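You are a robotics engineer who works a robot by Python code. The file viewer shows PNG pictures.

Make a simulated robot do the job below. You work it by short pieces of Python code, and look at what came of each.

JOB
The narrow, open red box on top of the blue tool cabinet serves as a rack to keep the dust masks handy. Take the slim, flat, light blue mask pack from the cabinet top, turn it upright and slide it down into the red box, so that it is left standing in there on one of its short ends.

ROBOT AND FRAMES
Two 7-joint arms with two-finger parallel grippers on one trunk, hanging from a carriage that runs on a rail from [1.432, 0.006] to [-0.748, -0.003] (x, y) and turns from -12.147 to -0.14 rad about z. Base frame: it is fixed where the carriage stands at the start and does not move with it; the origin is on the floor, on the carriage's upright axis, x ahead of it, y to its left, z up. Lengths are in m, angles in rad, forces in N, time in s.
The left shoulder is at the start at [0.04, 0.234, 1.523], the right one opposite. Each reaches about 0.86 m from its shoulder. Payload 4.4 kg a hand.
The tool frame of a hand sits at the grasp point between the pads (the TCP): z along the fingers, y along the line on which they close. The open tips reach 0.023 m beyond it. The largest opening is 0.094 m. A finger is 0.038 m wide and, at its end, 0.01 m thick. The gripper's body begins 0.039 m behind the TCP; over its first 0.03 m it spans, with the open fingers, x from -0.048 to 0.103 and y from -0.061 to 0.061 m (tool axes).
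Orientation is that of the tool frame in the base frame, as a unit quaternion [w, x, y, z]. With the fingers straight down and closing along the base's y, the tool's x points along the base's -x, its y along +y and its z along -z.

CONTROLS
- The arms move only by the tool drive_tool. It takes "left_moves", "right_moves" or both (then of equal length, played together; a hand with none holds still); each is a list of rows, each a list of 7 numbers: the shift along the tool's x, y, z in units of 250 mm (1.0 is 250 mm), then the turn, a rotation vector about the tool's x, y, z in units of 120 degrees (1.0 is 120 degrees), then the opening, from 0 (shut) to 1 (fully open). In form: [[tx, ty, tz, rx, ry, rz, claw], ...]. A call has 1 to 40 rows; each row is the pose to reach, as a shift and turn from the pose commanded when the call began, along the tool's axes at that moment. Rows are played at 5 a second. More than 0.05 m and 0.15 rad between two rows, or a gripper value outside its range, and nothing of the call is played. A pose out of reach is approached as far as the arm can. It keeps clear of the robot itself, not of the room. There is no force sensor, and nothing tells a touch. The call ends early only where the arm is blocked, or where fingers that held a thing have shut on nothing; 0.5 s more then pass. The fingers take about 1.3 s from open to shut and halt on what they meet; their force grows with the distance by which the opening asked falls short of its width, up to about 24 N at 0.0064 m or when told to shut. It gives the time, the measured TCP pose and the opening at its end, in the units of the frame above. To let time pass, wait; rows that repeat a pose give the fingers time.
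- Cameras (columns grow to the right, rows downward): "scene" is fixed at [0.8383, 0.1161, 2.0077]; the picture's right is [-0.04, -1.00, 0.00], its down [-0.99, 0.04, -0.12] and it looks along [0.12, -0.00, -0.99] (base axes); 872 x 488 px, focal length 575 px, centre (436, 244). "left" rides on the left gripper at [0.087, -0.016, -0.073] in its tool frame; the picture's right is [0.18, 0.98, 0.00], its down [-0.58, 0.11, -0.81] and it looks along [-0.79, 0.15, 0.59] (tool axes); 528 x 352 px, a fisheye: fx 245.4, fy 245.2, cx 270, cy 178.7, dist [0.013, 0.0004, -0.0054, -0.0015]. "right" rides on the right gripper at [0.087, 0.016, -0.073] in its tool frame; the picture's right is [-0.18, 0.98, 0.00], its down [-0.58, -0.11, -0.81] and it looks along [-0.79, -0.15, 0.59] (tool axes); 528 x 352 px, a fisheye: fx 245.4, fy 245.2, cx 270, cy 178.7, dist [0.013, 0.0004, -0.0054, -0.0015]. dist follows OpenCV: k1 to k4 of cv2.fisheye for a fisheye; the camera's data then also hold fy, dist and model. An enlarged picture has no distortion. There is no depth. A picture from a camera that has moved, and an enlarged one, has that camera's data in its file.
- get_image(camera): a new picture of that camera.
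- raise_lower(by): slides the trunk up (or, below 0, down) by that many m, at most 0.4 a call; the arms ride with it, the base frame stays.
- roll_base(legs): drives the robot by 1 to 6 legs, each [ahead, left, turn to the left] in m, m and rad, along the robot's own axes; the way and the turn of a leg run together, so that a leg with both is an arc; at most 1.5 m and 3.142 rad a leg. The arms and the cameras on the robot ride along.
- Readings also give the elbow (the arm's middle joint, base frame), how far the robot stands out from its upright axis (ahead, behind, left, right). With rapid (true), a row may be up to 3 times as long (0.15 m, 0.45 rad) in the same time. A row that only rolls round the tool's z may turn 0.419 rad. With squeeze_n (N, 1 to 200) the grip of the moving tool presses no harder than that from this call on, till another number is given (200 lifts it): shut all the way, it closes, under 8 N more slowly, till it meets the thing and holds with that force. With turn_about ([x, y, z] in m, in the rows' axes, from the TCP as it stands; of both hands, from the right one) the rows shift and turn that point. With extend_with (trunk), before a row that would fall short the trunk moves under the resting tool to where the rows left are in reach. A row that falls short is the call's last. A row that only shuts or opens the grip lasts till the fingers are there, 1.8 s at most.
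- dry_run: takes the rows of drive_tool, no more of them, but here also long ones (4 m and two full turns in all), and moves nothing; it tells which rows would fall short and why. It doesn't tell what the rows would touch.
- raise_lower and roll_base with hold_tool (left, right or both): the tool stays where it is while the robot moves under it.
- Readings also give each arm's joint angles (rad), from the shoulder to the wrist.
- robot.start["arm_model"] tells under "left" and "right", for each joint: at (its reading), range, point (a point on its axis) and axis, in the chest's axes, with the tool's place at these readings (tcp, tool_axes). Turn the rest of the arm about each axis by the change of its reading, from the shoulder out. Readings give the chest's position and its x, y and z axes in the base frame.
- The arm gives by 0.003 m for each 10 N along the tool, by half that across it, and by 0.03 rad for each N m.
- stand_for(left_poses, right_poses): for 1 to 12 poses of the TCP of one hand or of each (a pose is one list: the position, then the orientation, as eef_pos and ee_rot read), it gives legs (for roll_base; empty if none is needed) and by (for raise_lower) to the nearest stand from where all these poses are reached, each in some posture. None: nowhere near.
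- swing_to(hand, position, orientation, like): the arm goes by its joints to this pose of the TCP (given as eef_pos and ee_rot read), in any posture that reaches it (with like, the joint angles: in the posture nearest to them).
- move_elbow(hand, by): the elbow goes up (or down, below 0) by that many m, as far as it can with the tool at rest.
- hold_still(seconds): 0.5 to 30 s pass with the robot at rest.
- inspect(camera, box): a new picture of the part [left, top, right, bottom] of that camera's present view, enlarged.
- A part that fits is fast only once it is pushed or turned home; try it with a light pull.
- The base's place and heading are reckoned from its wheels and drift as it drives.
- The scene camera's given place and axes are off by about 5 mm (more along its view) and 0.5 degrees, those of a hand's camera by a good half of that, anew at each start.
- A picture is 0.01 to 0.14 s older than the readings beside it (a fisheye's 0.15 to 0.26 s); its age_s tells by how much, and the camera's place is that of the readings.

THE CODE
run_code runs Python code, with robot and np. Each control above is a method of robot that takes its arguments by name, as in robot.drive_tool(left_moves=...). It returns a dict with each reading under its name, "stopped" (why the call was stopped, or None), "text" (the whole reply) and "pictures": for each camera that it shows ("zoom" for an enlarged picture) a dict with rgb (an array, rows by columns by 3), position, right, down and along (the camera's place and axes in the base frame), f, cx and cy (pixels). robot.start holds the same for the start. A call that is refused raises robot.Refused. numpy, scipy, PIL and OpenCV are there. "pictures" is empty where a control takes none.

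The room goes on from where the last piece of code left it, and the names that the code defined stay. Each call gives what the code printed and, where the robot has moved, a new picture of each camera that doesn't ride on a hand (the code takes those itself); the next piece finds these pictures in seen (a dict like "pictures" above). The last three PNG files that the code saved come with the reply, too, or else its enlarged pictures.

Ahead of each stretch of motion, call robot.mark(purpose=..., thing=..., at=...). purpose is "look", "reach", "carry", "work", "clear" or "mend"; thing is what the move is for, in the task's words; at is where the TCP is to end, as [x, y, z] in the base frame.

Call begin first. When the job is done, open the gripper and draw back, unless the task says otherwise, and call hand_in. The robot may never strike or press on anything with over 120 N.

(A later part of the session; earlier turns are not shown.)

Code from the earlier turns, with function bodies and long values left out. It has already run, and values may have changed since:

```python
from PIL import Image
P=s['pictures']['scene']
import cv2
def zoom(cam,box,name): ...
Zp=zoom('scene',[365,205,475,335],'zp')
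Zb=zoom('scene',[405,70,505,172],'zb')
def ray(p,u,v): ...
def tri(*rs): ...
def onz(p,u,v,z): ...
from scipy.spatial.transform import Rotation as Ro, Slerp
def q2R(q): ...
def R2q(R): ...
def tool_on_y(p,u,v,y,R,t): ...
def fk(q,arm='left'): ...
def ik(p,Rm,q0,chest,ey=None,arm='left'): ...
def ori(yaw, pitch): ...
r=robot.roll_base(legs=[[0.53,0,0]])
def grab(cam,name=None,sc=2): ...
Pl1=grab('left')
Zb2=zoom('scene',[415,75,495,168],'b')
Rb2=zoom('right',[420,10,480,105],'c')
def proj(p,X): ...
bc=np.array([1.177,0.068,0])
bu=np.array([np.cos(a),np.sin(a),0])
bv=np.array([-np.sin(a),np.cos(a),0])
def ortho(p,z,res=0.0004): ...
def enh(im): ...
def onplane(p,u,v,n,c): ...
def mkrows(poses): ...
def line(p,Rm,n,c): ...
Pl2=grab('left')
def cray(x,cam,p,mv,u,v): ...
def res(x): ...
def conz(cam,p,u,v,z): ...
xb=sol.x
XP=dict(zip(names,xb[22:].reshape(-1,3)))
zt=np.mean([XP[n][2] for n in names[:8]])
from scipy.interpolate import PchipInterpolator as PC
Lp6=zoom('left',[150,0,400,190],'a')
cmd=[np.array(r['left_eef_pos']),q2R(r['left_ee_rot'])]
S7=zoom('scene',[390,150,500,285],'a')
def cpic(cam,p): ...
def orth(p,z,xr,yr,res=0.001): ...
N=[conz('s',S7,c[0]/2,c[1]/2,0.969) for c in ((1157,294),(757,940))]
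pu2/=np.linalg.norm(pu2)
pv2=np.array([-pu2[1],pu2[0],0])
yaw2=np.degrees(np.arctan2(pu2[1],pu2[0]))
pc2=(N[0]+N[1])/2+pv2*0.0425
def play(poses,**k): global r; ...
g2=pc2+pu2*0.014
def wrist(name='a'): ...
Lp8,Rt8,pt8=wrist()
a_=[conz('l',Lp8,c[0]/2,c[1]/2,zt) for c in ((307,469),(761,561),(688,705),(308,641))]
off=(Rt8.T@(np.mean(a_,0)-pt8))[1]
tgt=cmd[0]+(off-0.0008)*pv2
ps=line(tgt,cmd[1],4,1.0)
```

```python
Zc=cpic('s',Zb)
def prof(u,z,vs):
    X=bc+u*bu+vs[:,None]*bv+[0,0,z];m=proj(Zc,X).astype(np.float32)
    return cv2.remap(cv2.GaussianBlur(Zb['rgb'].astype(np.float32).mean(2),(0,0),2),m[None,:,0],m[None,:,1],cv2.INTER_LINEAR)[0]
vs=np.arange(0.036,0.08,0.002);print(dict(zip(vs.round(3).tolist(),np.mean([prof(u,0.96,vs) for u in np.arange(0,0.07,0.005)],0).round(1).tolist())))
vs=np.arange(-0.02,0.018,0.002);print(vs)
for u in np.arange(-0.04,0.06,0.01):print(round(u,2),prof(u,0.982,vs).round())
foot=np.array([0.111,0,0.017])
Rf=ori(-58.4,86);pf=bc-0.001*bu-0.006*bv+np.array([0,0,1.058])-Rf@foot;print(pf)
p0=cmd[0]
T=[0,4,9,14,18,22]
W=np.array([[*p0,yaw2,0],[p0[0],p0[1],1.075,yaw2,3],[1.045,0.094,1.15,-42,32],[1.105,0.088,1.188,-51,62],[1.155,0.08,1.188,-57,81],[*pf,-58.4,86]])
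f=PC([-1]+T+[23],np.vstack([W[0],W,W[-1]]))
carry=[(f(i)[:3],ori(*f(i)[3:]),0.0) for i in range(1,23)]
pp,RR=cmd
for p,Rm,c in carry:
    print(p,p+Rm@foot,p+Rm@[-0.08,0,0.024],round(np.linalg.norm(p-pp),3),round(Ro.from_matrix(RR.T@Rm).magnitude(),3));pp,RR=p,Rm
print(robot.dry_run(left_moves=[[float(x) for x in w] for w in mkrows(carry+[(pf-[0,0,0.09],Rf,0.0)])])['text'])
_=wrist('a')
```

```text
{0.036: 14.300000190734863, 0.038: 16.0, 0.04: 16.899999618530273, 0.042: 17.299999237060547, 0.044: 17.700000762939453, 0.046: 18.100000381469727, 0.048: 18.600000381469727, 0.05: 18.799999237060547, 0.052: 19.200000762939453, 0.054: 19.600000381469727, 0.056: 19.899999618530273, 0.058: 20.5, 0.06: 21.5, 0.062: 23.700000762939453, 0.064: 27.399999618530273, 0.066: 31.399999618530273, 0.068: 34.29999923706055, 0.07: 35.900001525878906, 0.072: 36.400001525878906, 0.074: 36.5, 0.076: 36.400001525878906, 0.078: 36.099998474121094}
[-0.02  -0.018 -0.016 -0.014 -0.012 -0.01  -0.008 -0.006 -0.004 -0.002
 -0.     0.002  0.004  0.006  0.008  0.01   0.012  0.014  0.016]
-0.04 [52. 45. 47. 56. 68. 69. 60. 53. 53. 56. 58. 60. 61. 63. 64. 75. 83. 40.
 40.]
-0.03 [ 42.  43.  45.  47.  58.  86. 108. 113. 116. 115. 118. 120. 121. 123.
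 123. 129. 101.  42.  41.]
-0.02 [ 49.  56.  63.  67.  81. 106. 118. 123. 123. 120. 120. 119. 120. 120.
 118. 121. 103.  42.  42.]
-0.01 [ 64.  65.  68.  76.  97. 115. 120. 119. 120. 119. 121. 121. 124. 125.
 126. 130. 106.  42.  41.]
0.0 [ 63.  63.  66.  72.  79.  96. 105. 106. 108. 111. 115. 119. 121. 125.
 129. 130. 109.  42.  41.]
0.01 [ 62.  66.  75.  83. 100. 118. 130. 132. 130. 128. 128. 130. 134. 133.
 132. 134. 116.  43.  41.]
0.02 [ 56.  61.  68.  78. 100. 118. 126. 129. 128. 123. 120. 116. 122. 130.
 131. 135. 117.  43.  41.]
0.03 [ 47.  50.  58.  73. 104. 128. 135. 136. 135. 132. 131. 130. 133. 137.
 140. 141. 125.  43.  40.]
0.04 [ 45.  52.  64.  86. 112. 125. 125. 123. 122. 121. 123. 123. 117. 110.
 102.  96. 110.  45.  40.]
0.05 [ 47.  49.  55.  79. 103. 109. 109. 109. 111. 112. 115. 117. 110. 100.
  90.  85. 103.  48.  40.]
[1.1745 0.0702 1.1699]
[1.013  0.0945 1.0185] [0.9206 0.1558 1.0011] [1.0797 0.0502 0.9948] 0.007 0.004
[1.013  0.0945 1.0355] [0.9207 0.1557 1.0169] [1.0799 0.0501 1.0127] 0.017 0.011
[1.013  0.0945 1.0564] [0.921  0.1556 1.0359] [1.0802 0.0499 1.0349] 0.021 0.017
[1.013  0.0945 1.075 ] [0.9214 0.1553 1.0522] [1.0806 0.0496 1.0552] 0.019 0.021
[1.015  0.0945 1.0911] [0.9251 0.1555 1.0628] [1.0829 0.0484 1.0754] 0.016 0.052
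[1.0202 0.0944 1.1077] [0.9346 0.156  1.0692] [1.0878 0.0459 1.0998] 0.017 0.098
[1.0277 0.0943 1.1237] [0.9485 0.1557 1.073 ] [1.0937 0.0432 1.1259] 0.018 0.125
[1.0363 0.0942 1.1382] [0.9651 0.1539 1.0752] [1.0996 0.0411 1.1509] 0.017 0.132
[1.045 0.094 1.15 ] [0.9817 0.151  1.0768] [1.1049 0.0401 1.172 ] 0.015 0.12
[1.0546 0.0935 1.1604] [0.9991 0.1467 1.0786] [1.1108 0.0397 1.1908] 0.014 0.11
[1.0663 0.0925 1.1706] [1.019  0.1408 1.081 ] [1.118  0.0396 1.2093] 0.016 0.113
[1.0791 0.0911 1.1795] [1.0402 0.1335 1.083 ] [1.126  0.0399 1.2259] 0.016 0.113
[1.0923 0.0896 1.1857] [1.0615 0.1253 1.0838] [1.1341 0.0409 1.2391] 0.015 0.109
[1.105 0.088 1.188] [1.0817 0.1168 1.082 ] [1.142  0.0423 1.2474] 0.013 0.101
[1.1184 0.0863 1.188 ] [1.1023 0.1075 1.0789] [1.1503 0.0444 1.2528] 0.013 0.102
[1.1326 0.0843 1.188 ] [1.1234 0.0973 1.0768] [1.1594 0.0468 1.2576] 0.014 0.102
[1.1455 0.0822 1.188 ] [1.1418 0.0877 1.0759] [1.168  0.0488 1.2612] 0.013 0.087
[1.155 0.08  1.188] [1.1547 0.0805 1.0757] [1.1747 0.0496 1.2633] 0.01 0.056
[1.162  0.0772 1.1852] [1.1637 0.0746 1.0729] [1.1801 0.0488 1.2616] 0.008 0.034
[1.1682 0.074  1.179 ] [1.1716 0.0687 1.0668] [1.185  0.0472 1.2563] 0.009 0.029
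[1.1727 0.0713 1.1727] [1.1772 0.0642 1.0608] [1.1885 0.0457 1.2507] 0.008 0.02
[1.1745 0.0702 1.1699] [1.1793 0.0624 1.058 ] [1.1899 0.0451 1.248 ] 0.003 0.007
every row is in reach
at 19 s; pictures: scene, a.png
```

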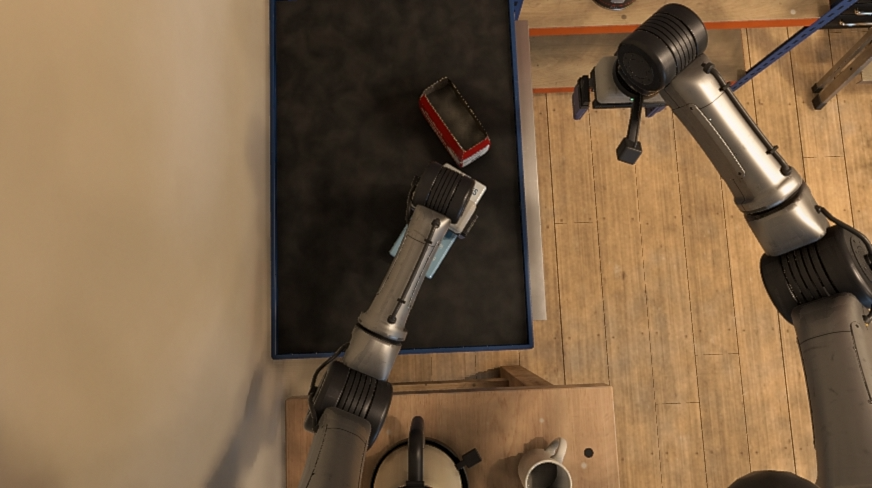

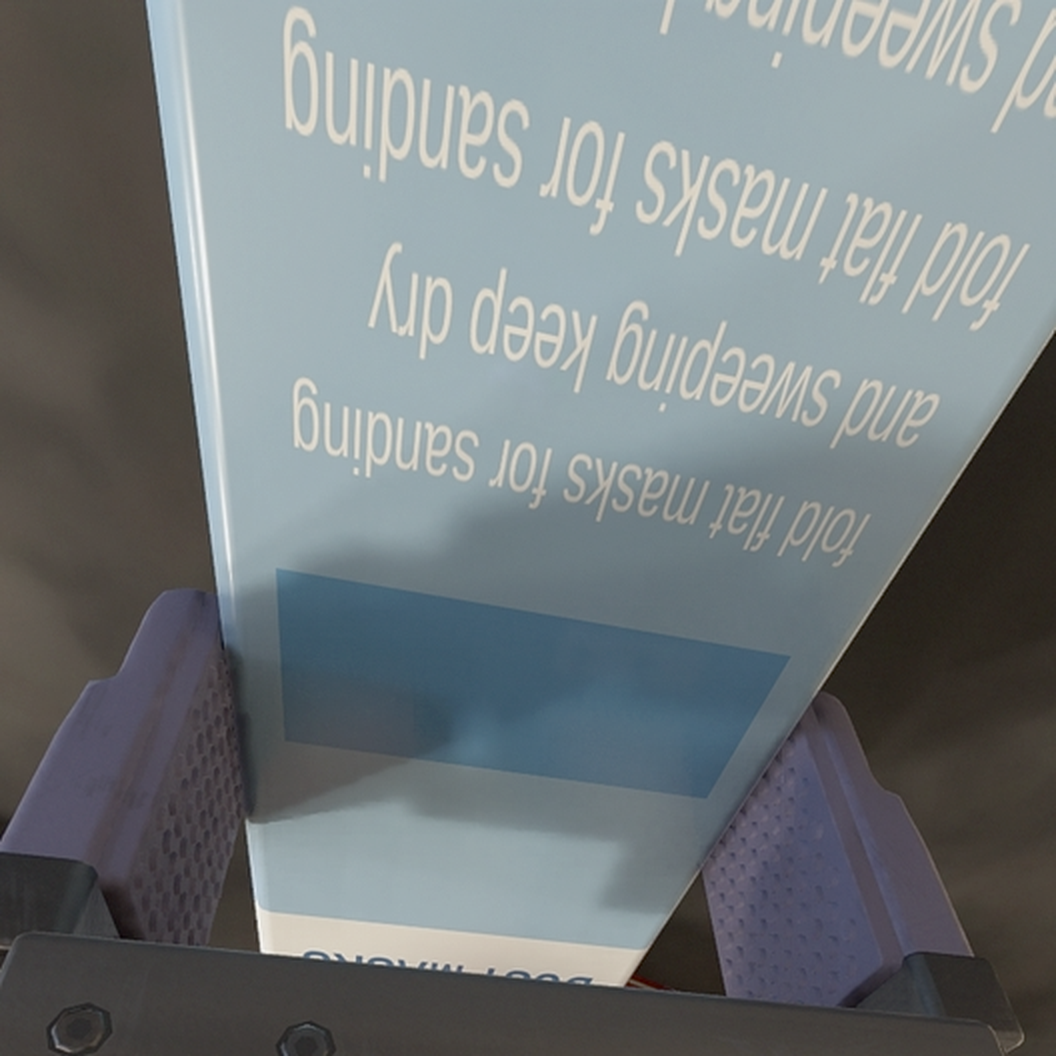

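```python
Zs=cpic('s',Zb2);Rs=cpic('r',Rb2)
def hp(im,s1=1.2,s2=7):
    g=np.log(im.astype(np.float32).mean(2)+5);return cv2.GaussianBlur(g,(0,0),s1)-cv2.GaussianBlur(g,(0,0),s2)
U,V=np.meshgrid(np.arange(-.08,.08,0.0004),np.arange(.04,-.04,-0.0004))
def vis(p,z,m=0.005):
    X=bc+U[...,None]*bu+V[...,None]*bv+np.array([0,0,z]);o=p['position'];Y=o+(X-o)*(1.041-o[2])/(z-o[2])-bc
    u=Y@bu;v=Y@bv;return (u>-0.065+m)&(u<0.064-m)&(v>-0.027+m)&(v<0.0225-m)&(abs(V)<0.02)&(abs(U)<0.055)
for z in np.arange(0.975,1.025,0.002):
    m=vis(Zs,z)&vis(Rs,z);A_=hp(ortho(Zs,z));B_=hp(ortho(Rs,z))
    best=max((np.corrcoef(A_[m],np.roll(B_,(d,d),(0,1))[m])[0,1],d) for d in range(-4,5))
    print(round(z,3),m.sum(),np.round(best,2))
rows=[np.hstack([enh(ortho(Zs,z)),enh(ortho(Rs,z))]) for z in (0.984,0.996,1.004,1.012)]
Image.fromarray(np.vstack(rows)).resize((1200,1200)).save('a.png')
```

```text
0.975 875 [-0.02  4.  ]
0.977 1432 [0.01 4.  ]
0.979 2002 [-0.03  4.  ]
0.981 2604 [-0.1  4. ]
0.983 3024 [-0.19  4.  ]
0.985 3648 [-0.2 -4. ]
0.987 4312 [-0.08 -4.  ]
0.989 4975 [ 0.09 -4.  ]
0.991 5684 [ 0.28 -2.  ]
0.993 6180 [ 0.36 -1.  ]
0.995 6897 [0.38 0.  ]
0.997 7668 [ 0.32 -2.  ]
0.999 8424 [ 0.25 -2.  ]
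1.001 9240 [ 0.26 -1.  ]
1.003 9812 [ 0.26 -2.  ]
1.005 10848 [ 0.22 -3.  ]
1.007 11730 [ 0.17 -3.  ]
1.009 12582 [ 0.12 -3.  ]
1.011 13509 [ 0.08 -2.  ]
1.013 14160 [ 0.09 -4.  ]
1.015 15066 [ 0.16 -4.  ]
1.017 16055 [ 0.13 -3.  ]
1.019 17000 [ 0.08 -2.  ]
1.021 18034 [ 0.01 -4.  ]
1.023 18761 [-0.02 -4.  ]
at 19 s; pictures: a.png
```

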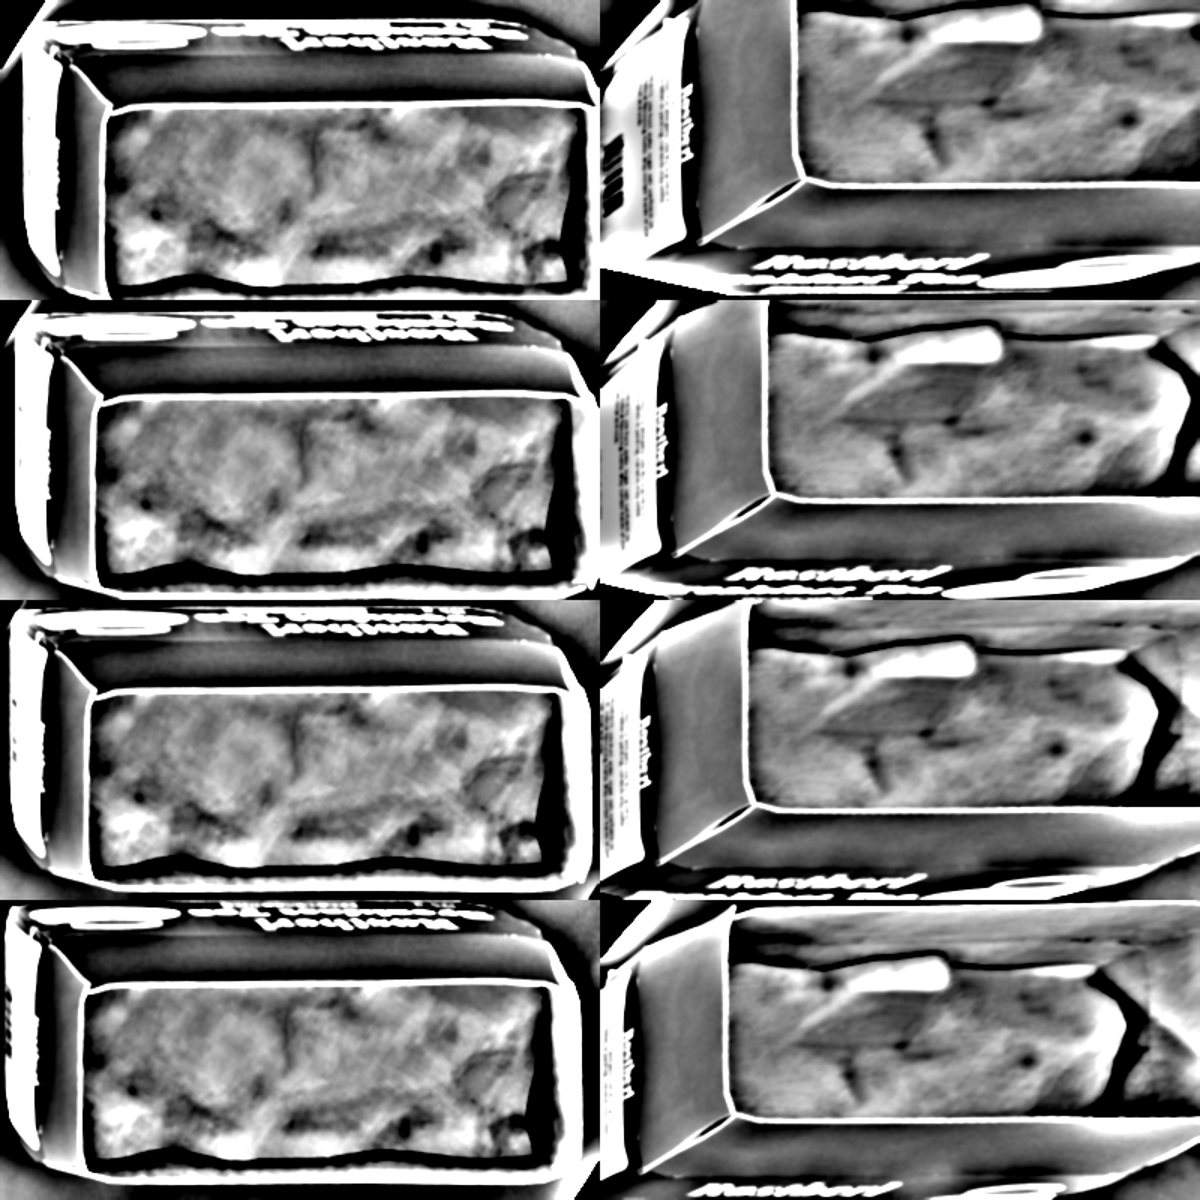

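```python
robot.mark(purpose='carry',thing='light blue mask pack, upright over the red box',at=[float(x) for x in pf])
play(carry)
Lp11,Rt11,pt11=wrist('a')
def view(cam,box,name,g=0.7):
    Z=robot.inspect(camera=cam,box=box)['pictures']['zoom'];im=(255*(Z['rgb']/255.)**g).astype(np.uint8)
    Image.fromarray(im).resize((im.shape[1]*2,im.shape[0]*2),Image.LANCZOS).save(name+'.png');return Z
S11=view('scene',[390,30,520,180],'b')
R11=view('right',[385,0,528,200],'c')
```

```text
stopped None cmd [1.1745 0.0702 1.1699] [ 0.595  0.357  0.638 -0.333]
{'time': 23.5, 'left_eef_pos': [1.1755, 0.0701, 1.1697], 'left_ee_rot': [0.596, 0.355, 0.641, -0.329], 'left_grip_width': 0.0841, 'left_joint angles': [0.463, 0.016, -0.122, 1.148, 1.52, -0.918, -1.471], 'left_elbow': [0.7654, 0.2365, 1.2018], "left joints allow a turn about the tool's z of": [1.396, -4.538], 'chest position': [0.53, 0.0022, 1.5225]}
at 23 s; pictures: scene, a.png, b.png, c.png
```

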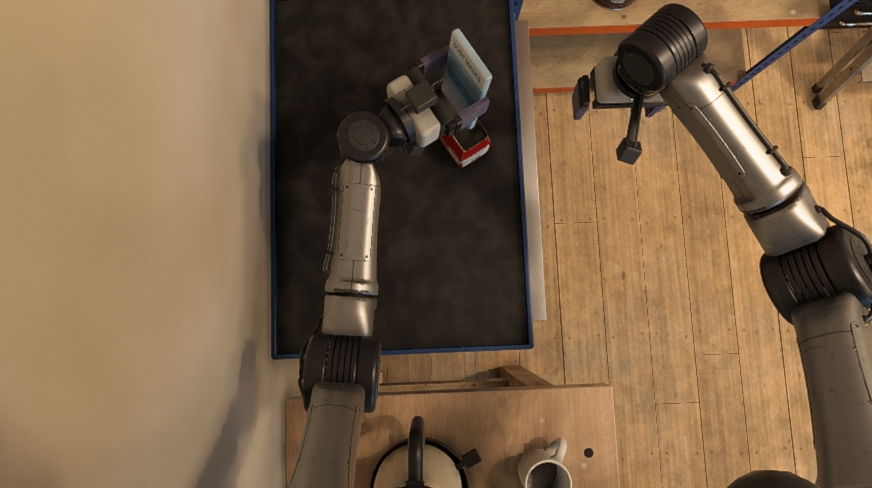

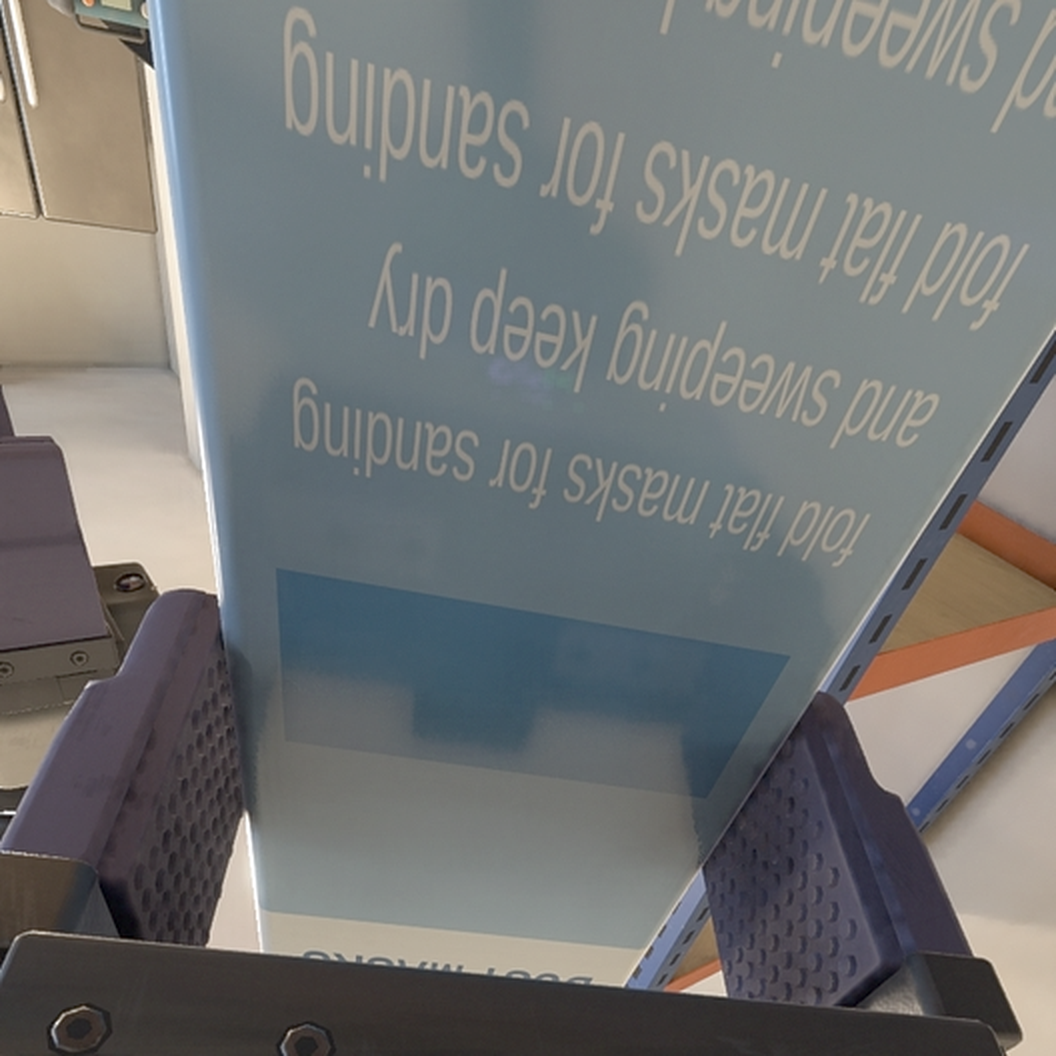

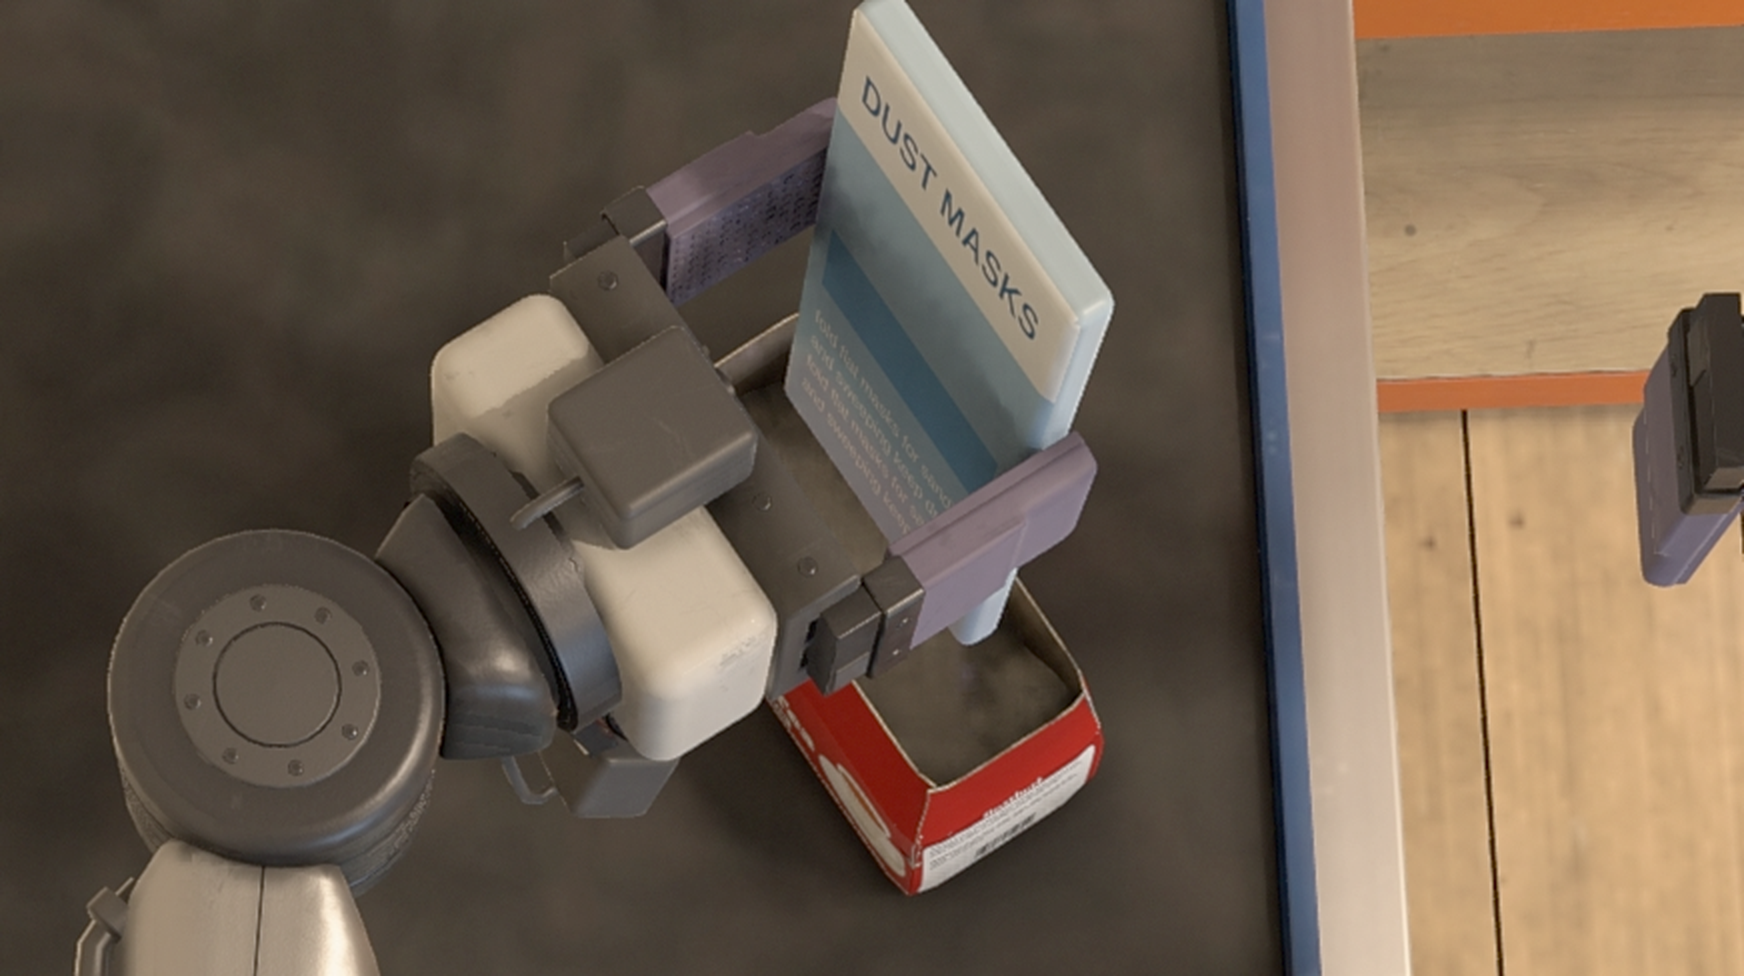

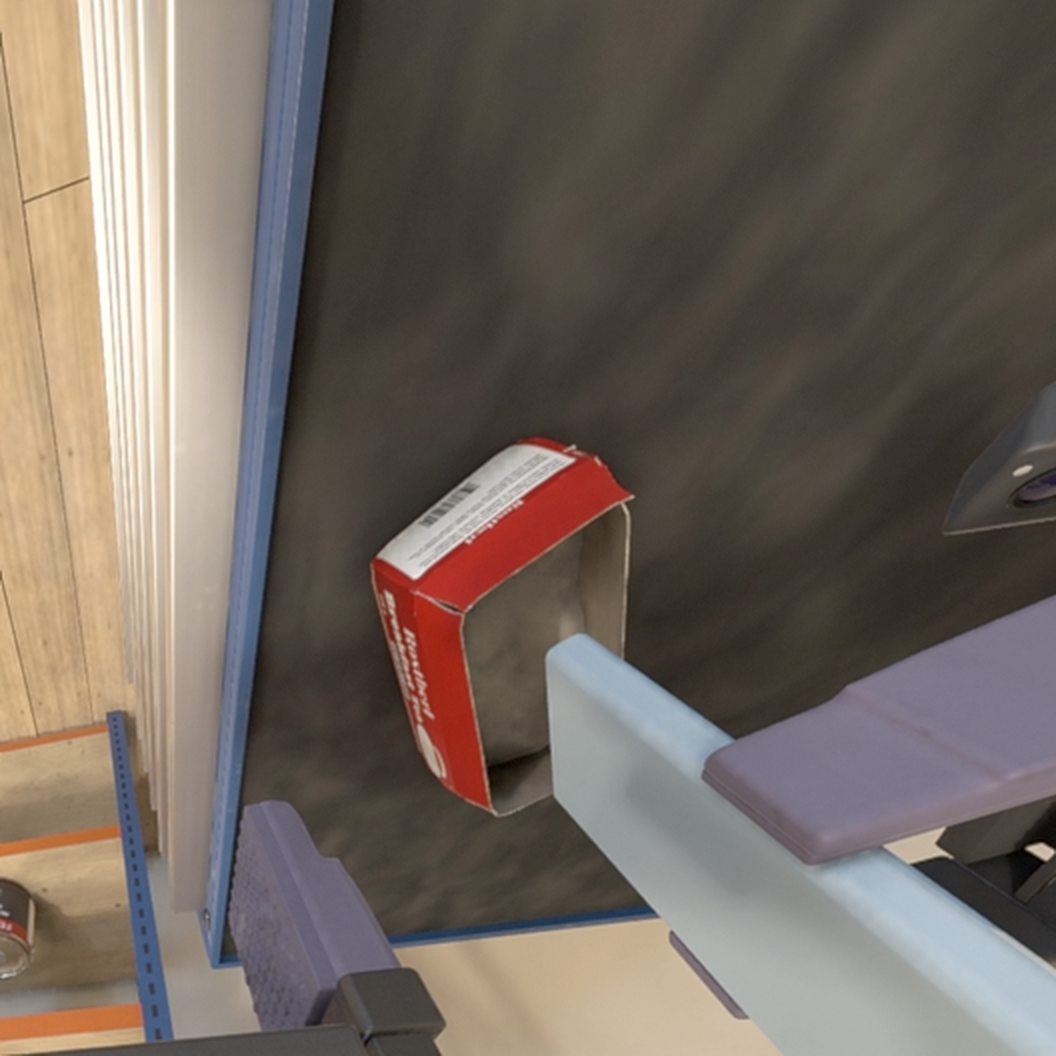

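```python
def bx(X):return np.array([(X-bc)@bu,(X-bc)@bv,X[2]])
def t2(S,Rr_,a,b):
    X,e=tri(ray(cpic('s',S),a[0]/2,a[1]/2),ray(cpic('r',Rr_),b[0]/2,b[1]/2));return bx(X),round(e[0],4)
print('foot near front',t2(S11,R11,(962,650),(581,629)),'back',t2(S11,R11,(996,632),(545,652)))
print('NL',t2(S11,R11,(932,788),(635,497)),'NR',t2(S11,R11,(1086,693),(466,612)))
for y in (-.0425,.0425):
  for z in (.0105,.0235):
    X=pt11+Rt11@[.111,y,z];print(bx(X),proj(cpic('s',S11),X)*2,proj(cpic('r',R11),X)*2)
```

```text
foot near front (array([-0.0407, -0.0003,  1.0616]), 0.0004) back (array([-0.041 , -0.0106,  1.0619]), 0.0011)
NL (array([-0.0629,  0.0227,  1.0426]), 0.0) NR (array([-0.0633, -0.0255,  1.0419]), 0.0005)
[-0.0425 -0.0001  1.0582] [964.841  658.8389] [576.2546 619.6819]
[-0.0424 -0.0131  1.0572] [1006.2235  632.7247] [531.1887 645.894 ]
[0.0425 0.0006 1.0583] [779.4978 394.6117] [577.9873 777.038 ]
[ 0.0426 -0.0123  1.0573] [820.8822 369.2207] [542.6254 792.4861]
at 23 s; pictures: none, as the robot has not moved
```

```python
Ri=ori(-58.6,83);pi_=bc-0.002*bu-0.013*bv+np.array([0,0,1.003])-Ri@foot
robot.mark(purpose='carry',thing='light blue mask pack, down into the red box',at=[float(x) for x in pi_])
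play(line(pi_,Ri,9,0.0))
Lp12,Rt12,pt12=wrist('a')
S12=view('scene',[390,30,520,180],'b')
R12=view('right',[385,0,528,200],'c')
for (Rt_,pt_,Rz) in ((Rt11,pt11,R11),(Rt12,pt12,R12)):
    print(bx(pt_+Rt_@foot),proj(cpic('r',R11),pt_+Rt_@[.0185,-.0425,.023])*2)
print('cmd',proj(cpic('r',R11),pf+Rf@[.0185,-.0425,.023])*2,proj(cpic('r',R11),pi_+Ri@[.0185,-.0425,.023])*2)
```

```text
stopped None cmd [1.1804 0.0587 1.1152] [ 0.578  0.367  0.653 -0.324]
{'time': 25.6, 'left_eef_pos': [1.1819, 0.06, 1.113], 'left_ee_rot': [0.576, 0.365, 0.657, -0.322], 'left_grip_width': 0.0841, 'left_joint angles': [0.511, -0.021, -0.105, 0.918, 1.553, -0.915, -1.649], 'left_elbow': [0.7779, 0.2261, 1.2113], "left joints allow a turn about the tool's z of": [1.222, -4.538], 'chest position': [0.5299, 0.0021, 1.5225]}
[ 0.0001 -0.0062  1.0578] [693.0083 781.8591]
[-0.0003 -0.0119  1.0007] [528.2814 715.5643]
cmd [699.4599 777.8418] [531.0303 714.3516]
at 26 s; pictures: scene, a.png, b.png, c.png
```

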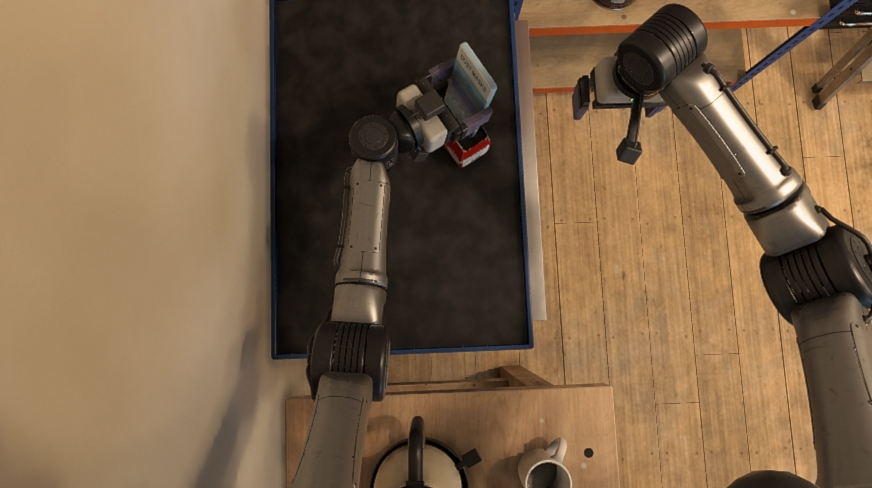

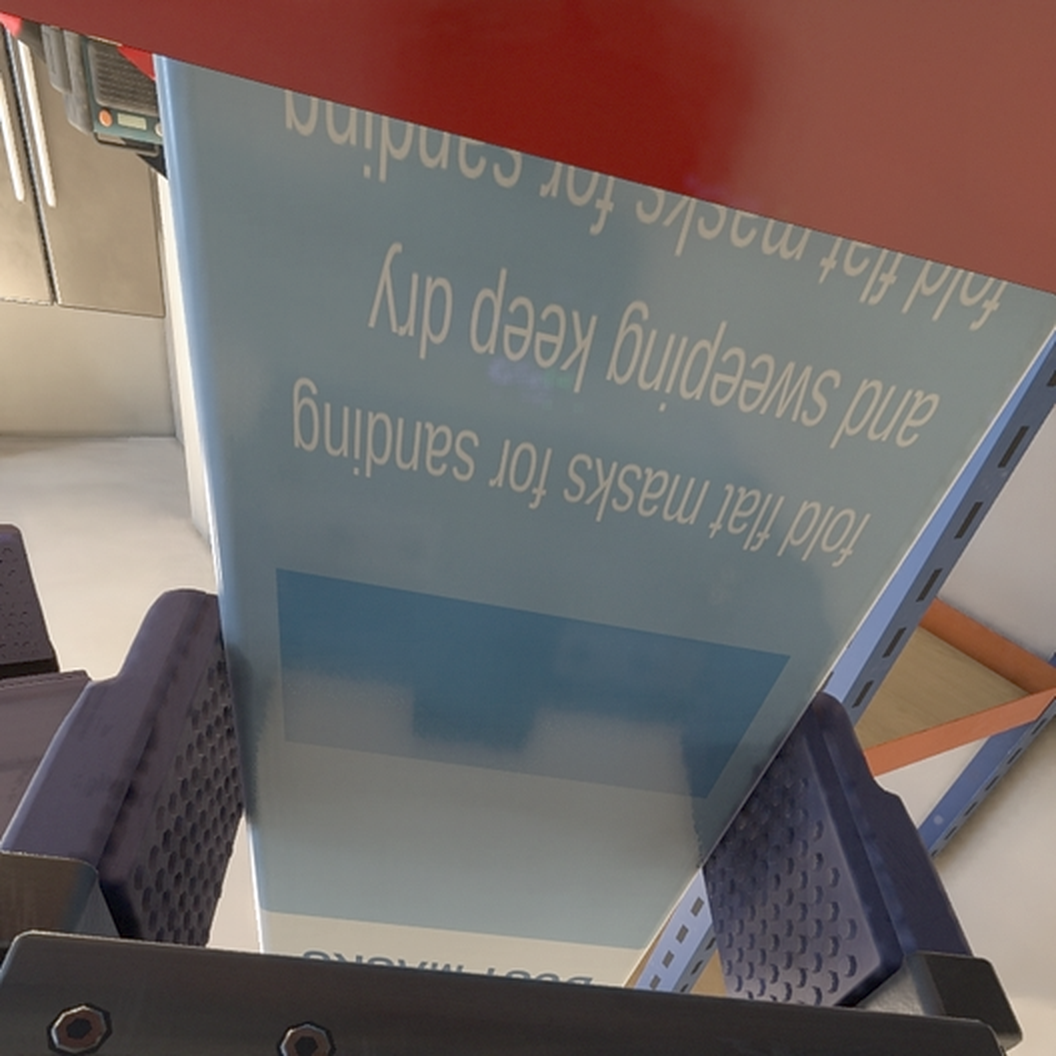

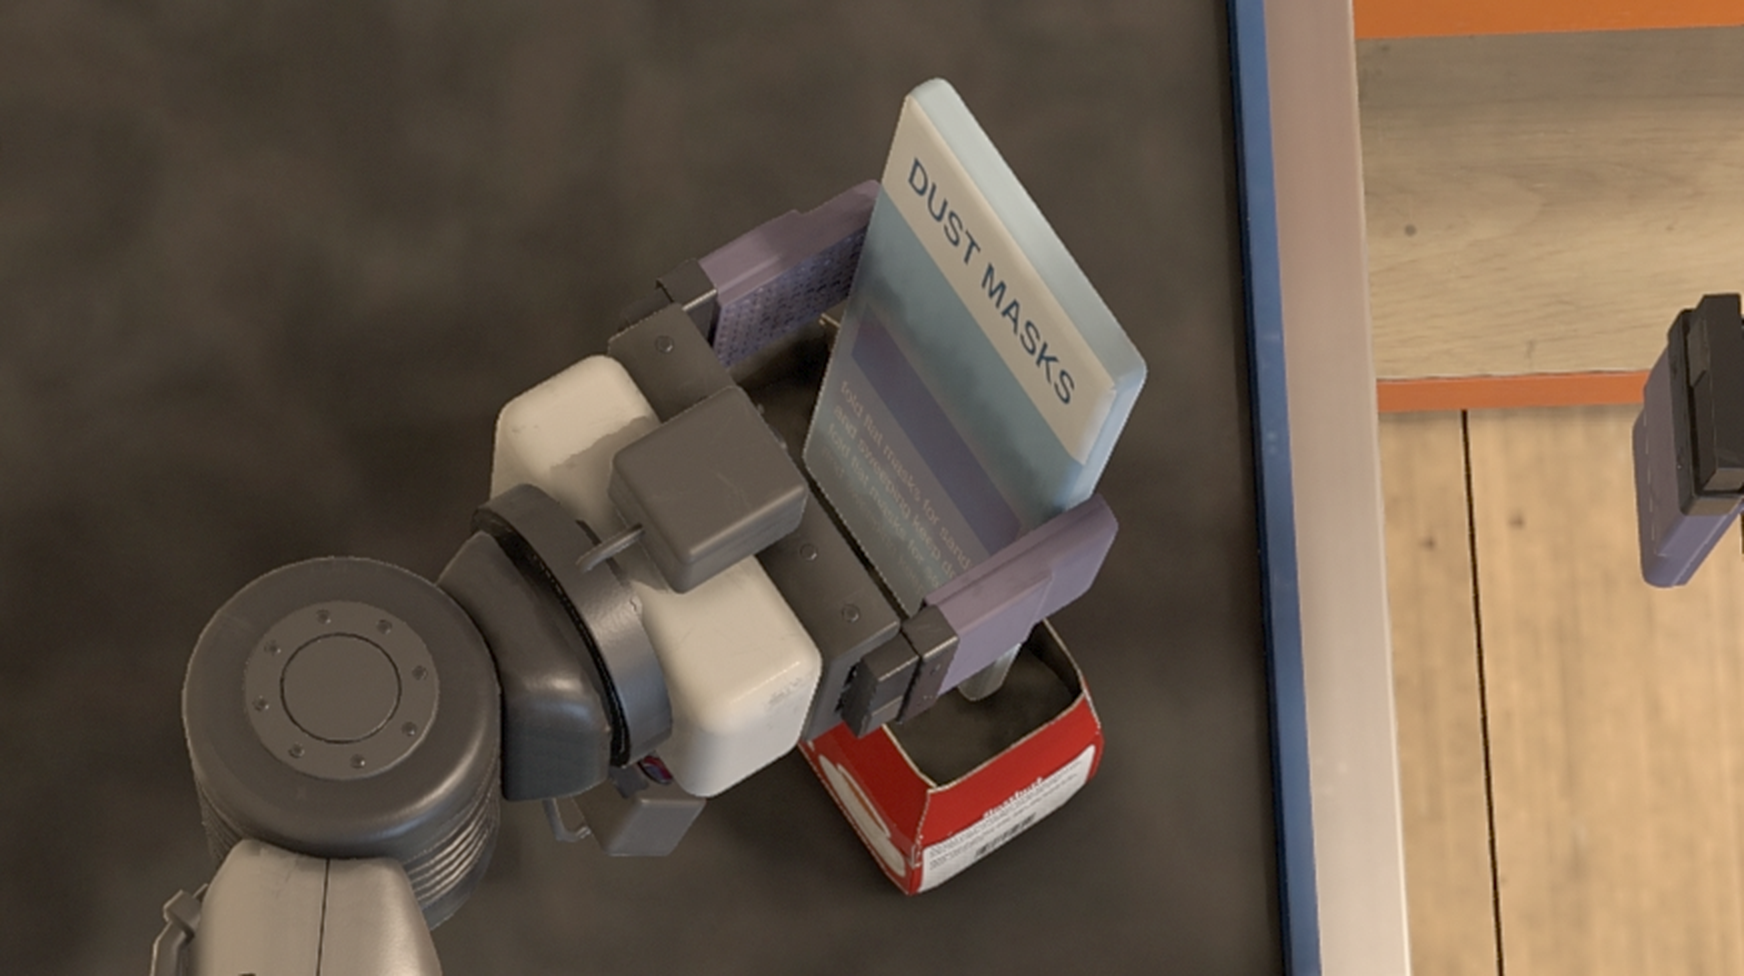

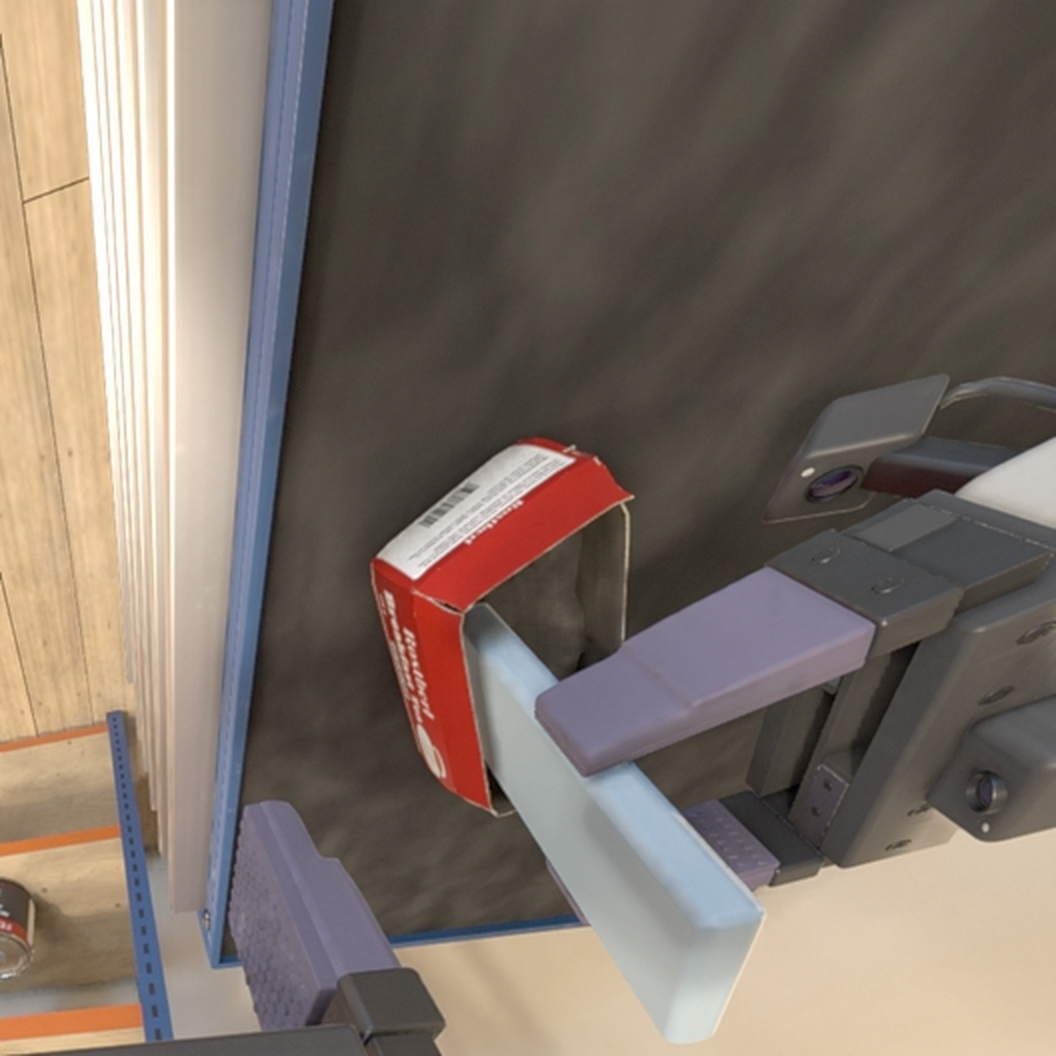

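```python
def rimx(Z,Rt_,pt_):
    im=Z['rgb'].astype(float);out=[]
    for c in (150,250,350,450):
        col=im[:,c-2:c+3].mean(1);red=col[:,0]>1.5*col[:,1];out.append(np.argmin(red))
    return np.array(out)
def rimz(Z,Rt_,pt_):
    return np.mean([onplane(cpic('l',Z),c,v,bv,bc+bv*0.0225)[2] for c,v in zip((150,250,350,450),rimx(Z,Rt_,pt_))])
def slip(Z):
    g=lambda z:hp(z['rgb'],0.8,3)
    t=g(Lp12)[225:290,300:440];m=cv2.matchTemplate(g(Z),t,cv2.TM_CCOEFF_NORMED);_,mx,_,l=cv2.minMaxLoc(m);return l[0]-300,l[1]-225,round(mx,2)
print(rimx(Lp12,Rt12,pt12),rimz(Lp12,Rt12,pt12)-(pt12+Rt12@foot)[2])
tgt=cmd[0]+[0,0,-0.005]-0.002*bv
robot.mark(purpose='carry',thing='light blue mask pack, down into the red box',at=[float(x) for x in tgt])
play(line(tgt,Ri,3,0.0))
Lp13,Rt13,pt13=wrist('a')
print(rimx(Lp13,Rt13,pt13),rimz(Lp13,Rt13,pt13)-(pt13+Rt13@foot)[2],slip(Lp13),bx(pt13+Rt13@foot))
S13=view('scene',[430,100,510,170],'b',0.5)
R13=view('right',[385,0,528,200],'c')
```

```text
[ 47  74 100 126] 0.03596720066334913
stopped None cmd [1.1814 0.057  1.1102] [ 0.578  0.367  0.653 -0.324]
{'time': 26.5, 'left_eef_pos': [1.1836, 0.0579, 1.1095], 'left_ee_rot': [0.577, 0.365, 0.655, -0.323], 'left_grip_width': 0.0841, 'left_joint angles': [0.52, -0.028, -0.099, 0.89, 1.56, -0.915, -1.674], 'left_elbow': [0.7789, 0.2247, 1.2122], "left joints allow a turn about the tool's z of": [1.222, -4.712], 'chest position': [0.5301, 0.0021, 1.5225]}
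[117 141 165 188] 0.04081097469520034 (0, 0, 1.0) [ 0.0001 -0.015   0.9972]
at 26 s; pictures: scene, a.png, b.png, c.png
```

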